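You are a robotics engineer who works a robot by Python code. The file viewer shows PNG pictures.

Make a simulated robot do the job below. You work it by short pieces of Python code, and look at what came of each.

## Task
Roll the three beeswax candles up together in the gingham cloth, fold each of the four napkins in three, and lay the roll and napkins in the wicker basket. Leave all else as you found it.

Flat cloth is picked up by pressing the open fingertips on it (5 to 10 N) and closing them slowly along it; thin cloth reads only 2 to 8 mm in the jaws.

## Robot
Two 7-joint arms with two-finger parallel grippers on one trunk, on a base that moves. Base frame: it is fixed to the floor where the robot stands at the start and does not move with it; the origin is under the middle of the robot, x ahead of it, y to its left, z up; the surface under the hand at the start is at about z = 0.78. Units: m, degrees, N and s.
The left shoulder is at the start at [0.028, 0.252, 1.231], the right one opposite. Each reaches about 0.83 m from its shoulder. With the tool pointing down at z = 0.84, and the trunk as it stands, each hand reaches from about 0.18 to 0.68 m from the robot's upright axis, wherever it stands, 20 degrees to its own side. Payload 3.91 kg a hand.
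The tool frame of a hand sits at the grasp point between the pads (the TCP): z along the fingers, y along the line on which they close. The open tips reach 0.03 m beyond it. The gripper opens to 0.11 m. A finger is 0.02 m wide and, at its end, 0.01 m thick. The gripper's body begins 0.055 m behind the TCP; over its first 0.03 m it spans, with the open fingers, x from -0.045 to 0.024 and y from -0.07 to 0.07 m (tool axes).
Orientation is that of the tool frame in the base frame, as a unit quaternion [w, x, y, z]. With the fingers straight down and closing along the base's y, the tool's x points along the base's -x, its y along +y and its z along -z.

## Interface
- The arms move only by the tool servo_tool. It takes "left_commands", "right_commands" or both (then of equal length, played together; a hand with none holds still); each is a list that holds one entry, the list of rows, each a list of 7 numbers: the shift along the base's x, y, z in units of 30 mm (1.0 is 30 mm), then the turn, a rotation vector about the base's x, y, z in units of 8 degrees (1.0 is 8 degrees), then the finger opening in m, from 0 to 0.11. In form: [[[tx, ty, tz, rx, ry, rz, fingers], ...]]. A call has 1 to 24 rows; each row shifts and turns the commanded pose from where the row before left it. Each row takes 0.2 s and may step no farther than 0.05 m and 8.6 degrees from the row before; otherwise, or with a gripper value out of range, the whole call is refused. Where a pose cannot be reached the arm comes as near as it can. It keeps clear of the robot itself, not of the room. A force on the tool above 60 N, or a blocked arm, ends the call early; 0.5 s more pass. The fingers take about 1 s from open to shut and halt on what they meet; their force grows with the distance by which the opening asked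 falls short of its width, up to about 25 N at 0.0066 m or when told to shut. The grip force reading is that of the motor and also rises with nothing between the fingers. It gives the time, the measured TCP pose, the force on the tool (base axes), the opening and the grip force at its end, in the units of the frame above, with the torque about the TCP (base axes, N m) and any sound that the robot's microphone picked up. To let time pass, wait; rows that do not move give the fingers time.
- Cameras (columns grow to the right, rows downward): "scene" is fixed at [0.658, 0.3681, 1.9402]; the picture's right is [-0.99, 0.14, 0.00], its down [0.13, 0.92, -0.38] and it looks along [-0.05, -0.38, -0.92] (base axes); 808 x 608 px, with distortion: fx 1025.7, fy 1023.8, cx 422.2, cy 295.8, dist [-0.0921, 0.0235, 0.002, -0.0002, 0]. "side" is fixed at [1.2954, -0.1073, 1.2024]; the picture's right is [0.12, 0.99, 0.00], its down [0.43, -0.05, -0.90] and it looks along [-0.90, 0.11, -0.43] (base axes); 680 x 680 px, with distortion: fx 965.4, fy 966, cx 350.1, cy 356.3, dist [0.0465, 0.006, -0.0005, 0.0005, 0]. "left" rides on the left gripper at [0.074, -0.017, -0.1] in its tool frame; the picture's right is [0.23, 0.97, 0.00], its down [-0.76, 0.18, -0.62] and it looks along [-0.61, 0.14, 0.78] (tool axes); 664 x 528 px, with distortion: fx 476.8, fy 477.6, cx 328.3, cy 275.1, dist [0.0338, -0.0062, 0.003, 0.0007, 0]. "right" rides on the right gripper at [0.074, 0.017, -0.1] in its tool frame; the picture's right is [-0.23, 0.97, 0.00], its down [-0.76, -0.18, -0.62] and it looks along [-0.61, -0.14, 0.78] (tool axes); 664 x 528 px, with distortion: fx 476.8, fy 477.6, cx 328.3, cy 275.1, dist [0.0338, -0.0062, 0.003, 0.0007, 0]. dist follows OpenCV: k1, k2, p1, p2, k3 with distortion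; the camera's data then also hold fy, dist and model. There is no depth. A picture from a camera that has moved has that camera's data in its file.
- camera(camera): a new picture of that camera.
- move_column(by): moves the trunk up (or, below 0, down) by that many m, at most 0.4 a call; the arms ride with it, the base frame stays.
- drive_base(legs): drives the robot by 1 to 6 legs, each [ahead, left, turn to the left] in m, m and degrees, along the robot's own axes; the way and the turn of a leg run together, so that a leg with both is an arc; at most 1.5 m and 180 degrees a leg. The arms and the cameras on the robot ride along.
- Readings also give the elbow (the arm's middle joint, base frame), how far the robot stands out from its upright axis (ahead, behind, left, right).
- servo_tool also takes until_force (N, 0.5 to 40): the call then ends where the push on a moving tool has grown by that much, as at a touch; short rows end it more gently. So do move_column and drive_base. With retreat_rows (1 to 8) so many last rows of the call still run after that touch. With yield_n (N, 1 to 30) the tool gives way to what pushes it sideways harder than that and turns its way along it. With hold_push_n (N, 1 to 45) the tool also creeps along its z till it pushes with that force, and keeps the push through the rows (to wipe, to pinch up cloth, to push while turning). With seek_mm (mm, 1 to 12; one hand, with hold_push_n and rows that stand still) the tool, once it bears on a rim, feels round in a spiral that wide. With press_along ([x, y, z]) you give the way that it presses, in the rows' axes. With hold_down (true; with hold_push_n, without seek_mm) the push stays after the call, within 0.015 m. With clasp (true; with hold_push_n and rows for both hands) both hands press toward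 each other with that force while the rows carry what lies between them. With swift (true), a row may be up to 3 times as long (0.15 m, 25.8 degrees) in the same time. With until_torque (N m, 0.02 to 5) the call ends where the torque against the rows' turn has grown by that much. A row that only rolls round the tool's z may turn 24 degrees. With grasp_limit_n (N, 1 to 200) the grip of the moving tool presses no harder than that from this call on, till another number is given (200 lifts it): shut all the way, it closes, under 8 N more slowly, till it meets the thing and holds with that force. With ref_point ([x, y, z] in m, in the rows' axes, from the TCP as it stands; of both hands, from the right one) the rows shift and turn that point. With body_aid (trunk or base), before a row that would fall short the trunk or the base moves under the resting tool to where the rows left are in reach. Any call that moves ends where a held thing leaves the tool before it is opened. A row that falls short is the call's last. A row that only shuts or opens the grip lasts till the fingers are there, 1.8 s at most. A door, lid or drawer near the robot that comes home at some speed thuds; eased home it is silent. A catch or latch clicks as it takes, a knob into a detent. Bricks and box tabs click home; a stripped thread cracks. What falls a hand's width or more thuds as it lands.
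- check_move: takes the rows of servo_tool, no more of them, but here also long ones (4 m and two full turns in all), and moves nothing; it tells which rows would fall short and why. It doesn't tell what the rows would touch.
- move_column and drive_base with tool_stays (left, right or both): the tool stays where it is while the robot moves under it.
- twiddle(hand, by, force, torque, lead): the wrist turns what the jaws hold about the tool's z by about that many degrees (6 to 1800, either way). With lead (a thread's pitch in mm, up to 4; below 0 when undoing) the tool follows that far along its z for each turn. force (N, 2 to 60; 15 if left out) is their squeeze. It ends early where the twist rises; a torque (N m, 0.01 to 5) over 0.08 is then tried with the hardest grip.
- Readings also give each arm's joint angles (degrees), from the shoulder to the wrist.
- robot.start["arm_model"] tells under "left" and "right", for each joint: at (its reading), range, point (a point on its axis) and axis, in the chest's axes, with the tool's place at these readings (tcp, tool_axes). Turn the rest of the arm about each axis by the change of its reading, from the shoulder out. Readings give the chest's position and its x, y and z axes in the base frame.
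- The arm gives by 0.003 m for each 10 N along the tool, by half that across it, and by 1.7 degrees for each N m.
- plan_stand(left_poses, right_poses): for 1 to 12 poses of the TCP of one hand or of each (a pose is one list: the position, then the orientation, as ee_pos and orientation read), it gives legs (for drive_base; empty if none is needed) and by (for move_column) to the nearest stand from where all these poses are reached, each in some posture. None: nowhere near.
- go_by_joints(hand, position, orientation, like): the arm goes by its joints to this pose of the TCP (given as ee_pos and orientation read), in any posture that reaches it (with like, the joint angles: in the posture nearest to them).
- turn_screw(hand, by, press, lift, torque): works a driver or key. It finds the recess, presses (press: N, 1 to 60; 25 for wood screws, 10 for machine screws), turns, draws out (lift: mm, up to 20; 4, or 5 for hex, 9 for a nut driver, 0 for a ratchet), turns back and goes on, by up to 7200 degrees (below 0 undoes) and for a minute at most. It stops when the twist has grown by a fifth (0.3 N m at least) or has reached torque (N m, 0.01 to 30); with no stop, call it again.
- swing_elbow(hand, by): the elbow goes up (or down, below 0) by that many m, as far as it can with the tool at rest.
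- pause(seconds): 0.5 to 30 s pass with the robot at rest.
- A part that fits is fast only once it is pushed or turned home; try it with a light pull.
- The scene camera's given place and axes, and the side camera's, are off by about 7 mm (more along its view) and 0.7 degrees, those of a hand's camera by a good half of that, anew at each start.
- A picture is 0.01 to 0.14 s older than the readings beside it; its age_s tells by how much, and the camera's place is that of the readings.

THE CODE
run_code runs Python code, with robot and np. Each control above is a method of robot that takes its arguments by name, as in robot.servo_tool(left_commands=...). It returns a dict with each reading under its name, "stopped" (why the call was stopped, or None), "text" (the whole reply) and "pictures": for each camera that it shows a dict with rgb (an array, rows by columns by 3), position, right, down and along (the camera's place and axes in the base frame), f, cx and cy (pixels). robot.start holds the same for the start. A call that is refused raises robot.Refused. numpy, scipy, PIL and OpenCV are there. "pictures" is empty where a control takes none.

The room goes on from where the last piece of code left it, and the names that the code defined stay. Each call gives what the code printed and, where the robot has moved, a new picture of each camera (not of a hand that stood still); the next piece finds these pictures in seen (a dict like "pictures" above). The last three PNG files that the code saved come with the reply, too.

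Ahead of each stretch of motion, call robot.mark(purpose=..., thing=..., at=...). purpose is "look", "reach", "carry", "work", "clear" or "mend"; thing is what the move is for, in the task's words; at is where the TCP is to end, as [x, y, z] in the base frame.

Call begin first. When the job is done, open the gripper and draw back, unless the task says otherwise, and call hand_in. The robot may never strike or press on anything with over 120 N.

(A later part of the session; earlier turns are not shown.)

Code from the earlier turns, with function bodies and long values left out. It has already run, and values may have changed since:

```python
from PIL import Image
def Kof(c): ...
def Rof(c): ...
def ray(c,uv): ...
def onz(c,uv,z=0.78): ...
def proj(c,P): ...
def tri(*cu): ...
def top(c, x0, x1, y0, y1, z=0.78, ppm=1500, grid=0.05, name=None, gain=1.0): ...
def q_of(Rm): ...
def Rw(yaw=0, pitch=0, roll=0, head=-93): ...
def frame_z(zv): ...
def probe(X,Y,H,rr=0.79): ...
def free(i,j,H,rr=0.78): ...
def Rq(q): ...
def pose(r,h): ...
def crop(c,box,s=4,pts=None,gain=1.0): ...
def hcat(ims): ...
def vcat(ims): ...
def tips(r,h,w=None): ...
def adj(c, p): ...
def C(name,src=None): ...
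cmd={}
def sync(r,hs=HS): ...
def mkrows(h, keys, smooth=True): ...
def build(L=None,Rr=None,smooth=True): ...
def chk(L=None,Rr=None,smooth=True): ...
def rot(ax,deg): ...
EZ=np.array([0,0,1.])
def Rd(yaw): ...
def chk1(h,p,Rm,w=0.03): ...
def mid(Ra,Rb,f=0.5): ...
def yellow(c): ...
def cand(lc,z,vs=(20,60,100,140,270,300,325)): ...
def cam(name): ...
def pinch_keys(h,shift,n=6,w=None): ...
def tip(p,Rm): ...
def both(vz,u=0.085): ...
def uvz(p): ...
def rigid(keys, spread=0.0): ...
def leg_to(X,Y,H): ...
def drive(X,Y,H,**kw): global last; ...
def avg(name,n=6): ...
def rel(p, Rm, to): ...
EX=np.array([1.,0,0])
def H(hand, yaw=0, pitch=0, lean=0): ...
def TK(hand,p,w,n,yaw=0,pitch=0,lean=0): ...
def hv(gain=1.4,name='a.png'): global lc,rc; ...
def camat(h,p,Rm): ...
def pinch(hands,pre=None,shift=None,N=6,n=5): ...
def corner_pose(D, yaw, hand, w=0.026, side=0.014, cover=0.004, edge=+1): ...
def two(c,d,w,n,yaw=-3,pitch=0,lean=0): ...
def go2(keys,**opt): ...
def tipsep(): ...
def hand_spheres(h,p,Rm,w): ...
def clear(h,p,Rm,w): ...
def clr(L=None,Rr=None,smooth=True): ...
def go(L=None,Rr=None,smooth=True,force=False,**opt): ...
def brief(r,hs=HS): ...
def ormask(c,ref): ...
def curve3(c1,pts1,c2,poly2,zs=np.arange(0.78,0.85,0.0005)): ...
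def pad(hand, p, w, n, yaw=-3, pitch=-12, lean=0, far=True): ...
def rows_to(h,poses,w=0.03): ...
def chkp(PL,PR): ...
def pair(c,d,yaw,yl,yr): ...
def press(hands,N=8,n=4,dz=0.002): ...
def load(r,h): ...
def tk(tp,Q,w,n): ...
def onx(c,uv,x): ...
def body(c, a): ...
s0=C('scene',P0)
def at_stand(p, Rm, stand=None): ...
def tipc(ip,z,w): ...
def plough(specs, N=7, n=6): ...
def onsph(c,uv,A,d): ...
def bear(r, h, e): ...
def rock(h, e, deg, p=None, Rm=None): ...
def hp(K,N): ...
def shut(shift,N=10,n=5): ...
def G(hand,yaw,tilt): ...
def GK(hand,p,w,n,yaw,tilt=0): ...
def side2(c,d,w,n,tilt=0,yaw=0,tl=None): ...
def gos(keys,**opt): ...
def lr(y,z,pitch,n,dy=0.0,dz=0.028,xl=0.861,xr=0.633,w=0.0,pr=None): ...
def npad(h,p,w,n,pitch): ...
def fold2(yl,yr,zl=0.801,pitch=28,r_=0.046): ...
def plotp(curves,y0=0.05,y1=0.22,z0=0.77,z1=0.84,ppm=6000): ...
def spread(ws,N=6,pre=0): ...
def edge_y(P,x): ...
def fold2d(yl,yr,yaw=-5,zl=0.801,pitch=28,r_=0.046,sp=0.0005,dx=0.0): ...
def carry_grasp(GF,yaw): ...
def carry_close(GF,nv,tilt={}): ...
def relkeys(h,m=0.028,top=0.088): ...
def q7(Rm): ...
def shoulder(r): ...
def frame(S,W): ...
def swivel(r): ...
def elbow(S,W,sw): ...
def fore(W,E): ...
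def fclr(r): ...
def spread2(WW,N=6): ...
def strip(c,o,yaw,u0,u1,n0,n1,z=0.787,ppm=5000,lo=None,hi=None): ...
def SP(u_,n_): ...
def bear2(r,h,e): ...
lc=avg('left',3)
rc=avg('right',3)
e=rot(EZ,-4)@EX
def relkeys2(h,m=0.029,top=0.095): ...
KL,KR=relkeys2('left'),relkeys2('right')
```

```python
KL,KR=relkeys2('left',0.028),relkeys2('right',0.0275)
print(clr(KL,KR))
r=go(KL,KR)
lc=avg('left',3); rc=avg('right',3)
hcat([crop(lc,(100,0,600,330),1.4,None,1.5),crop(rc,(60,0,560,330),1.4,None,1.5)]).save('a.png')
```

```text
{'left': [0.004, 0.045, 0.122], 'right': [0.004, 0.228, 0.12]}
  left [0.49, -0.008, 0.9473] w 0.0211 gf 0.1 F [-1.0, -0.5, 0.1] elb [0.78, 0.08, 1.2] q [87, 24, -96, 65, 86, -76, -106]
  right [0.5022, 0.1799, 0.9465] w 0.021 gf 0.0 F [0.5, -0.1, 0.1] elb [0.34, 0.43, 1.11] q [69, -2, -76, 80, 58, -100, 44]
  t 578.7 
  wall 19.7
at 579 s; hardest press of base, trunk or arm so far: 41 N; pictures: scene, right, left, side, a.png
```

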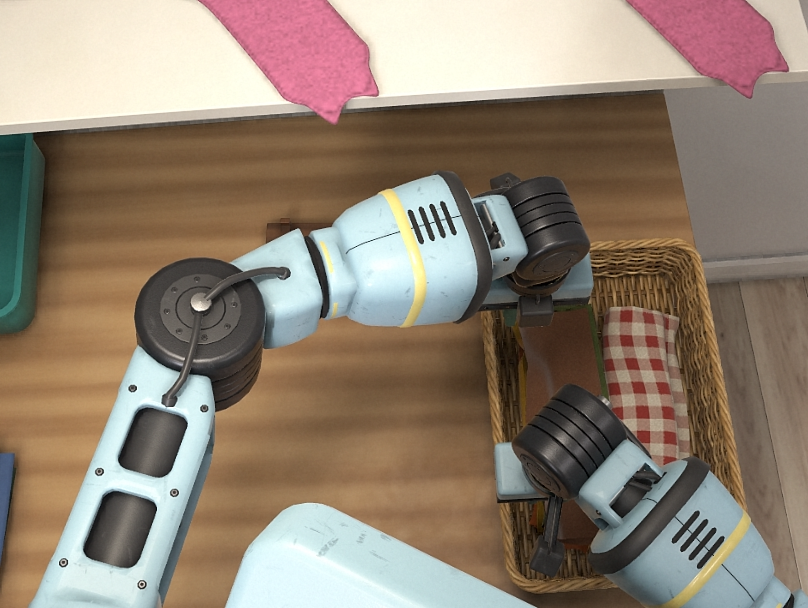

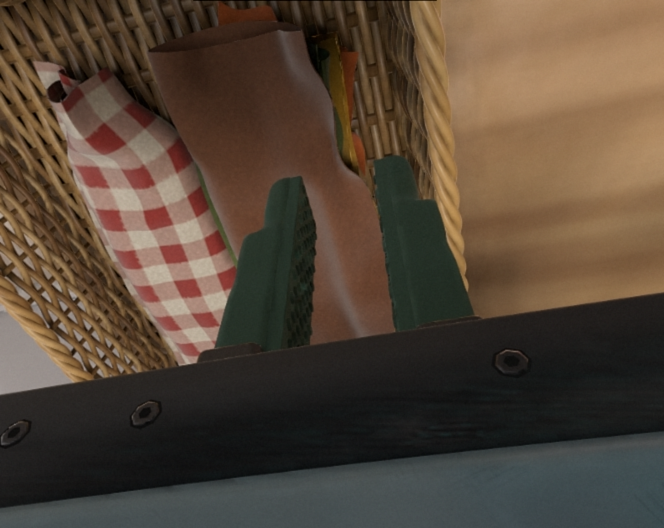

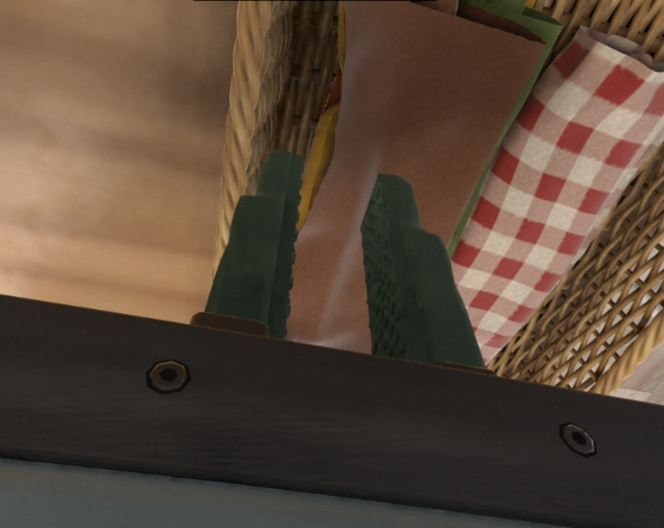

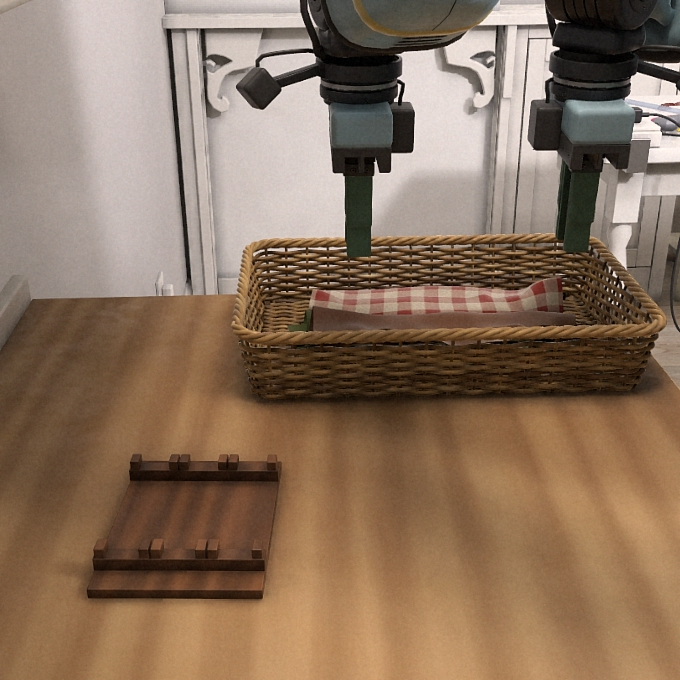

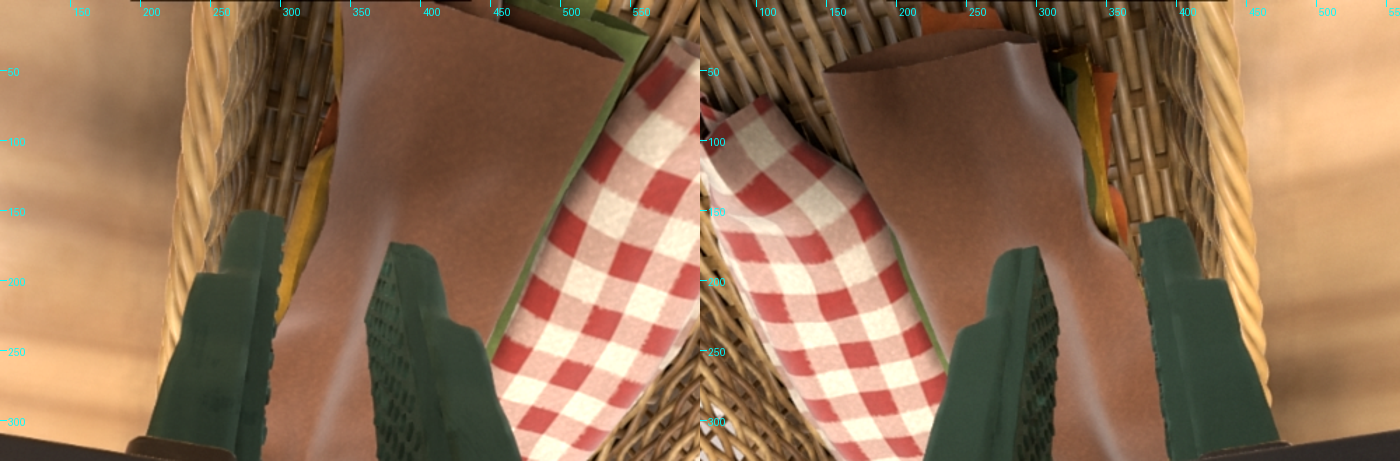

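```python
KL=[TK('left',[0.57,0.045,0.965],0.06,4,-82),TK('left',[0.69,0.14,0.99],0.09,5,-60)]
KR=[TK('right',[0.47,0.25,0.965],0.06,4,-85),TK('right',[0.40,0.36,0.99],0.09,5,-65)]
print(clr(KL,KR))
robot.mark(purpose='clear',thing='wicker basket',at=[0.69,0.14,1.02])
r=go(KL,KR)
sc=avg('scene',6); sd=avg('side',4)
top(sc,0.26,0.58,-0.13,0.30,0.825,2600,gain=1.3).save('a.png')
hcat([Image.fromarray(s0['rgb']) if isinstance(s0,dict) and 'rgb' in s0 else Image.fromarray(robot.start['pictures']['scene']['rgb']),Image.fromarray(sc['rgb'])]).save('b.png')
```

```text
{'left': [0.063, 0.053, 0.234], 'right': [0.065, 0.243, 0.233]}
  left [0.6899, 0.1397, 1.0203] w 0.0904 gf 0.1 F [-1.1, -0.5, 0.1] elb [0.99, 0.07, 1.25] q [94, 60, -96, 131, 83, -84, -41]
  right [0.3996, 0.3603, 1.0197] w 0.09 gf 0.1 F [0.5, -0.2, 0.0] elb [0.19, 0.58, 1.16] q [76, 36, -77, 126, 76, -100, 25]
  t 581.6 
  wall 2.1
at 582 s; hardest press of base, trunk or arm so far: 41 N; pictures: scene, right, left, side, a.png, b.png
```

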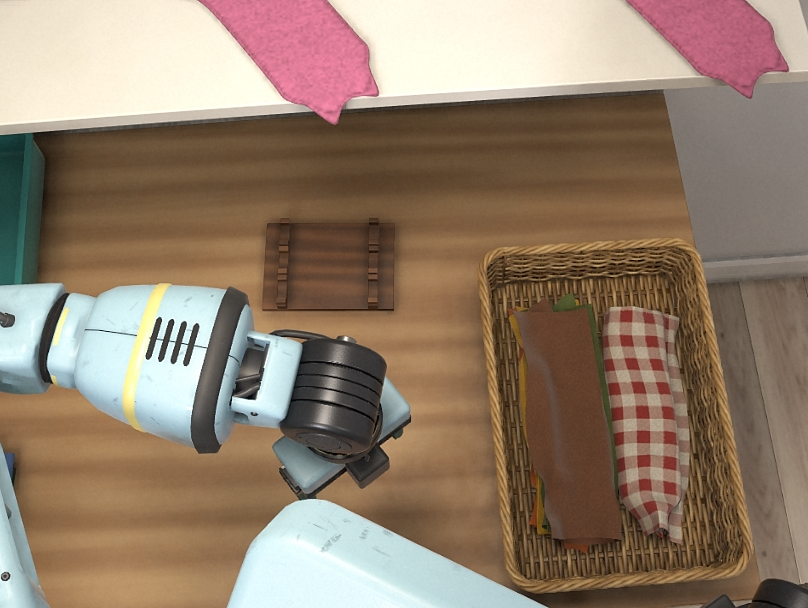

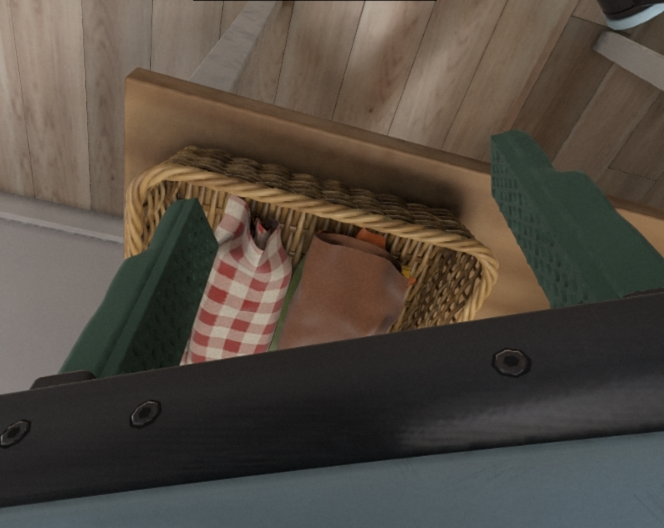

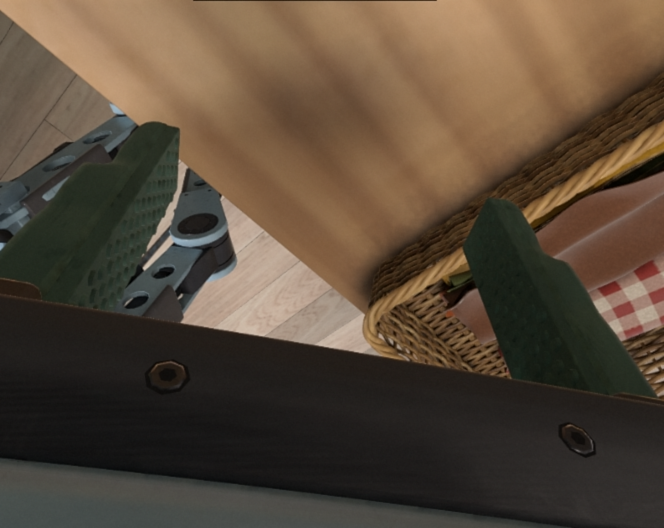

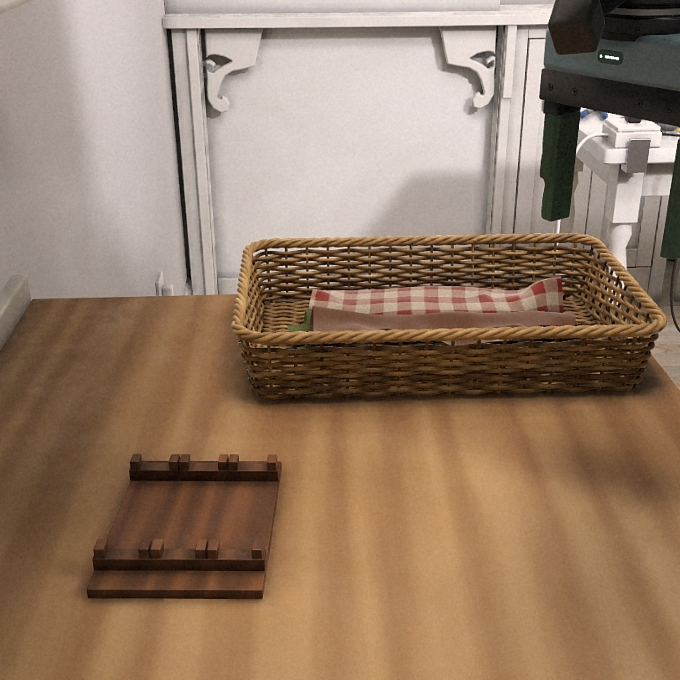

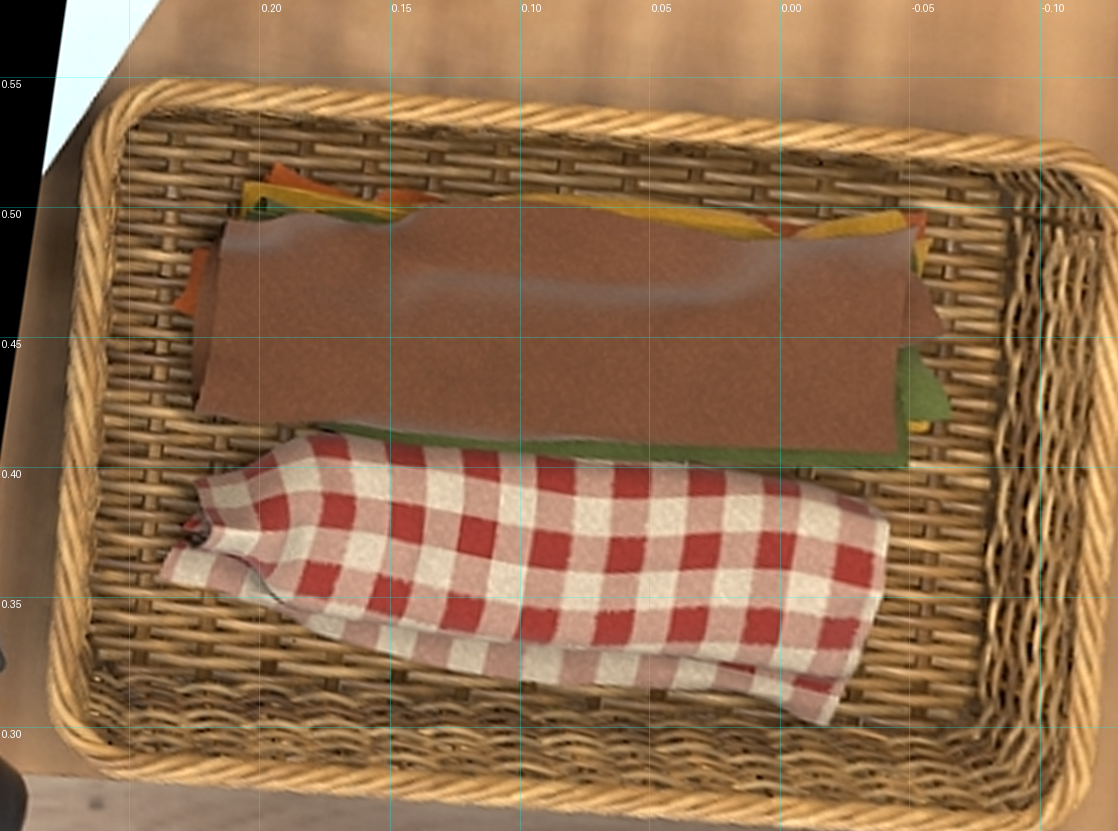

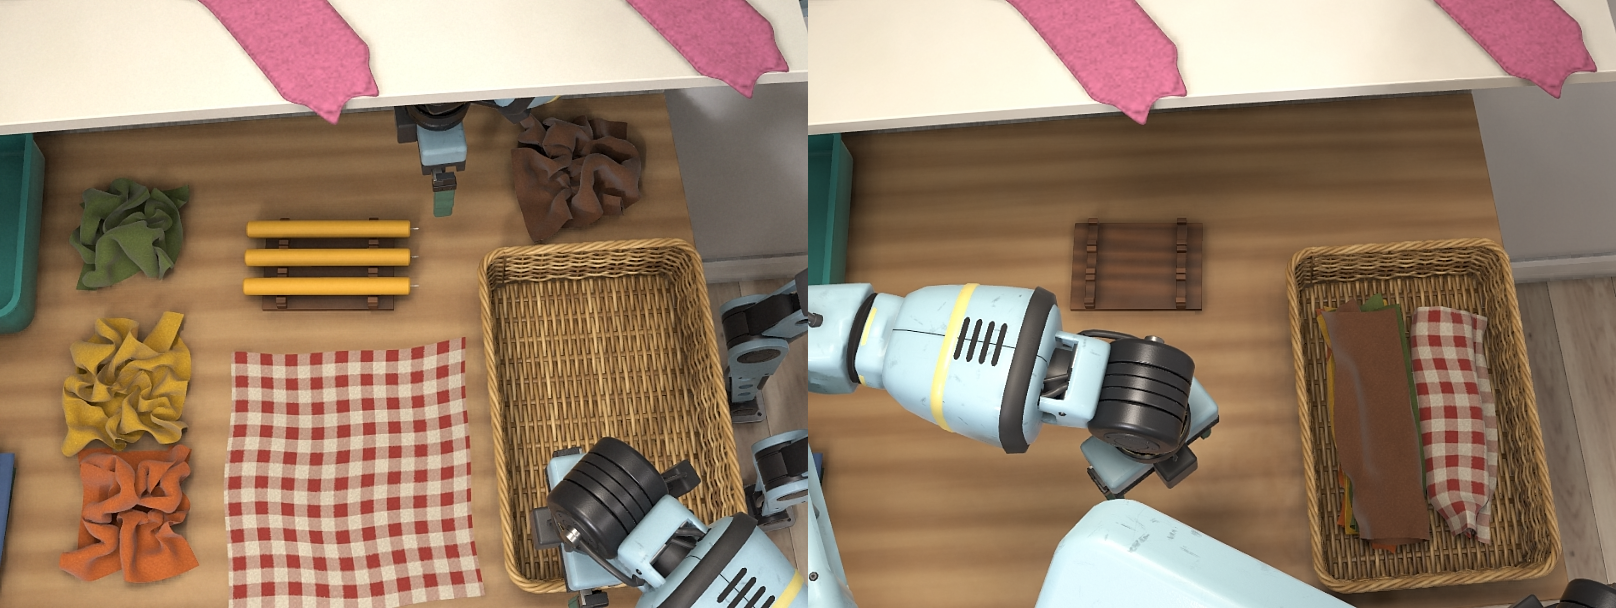

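Request:
hand_in()

```text
Handed in.
```

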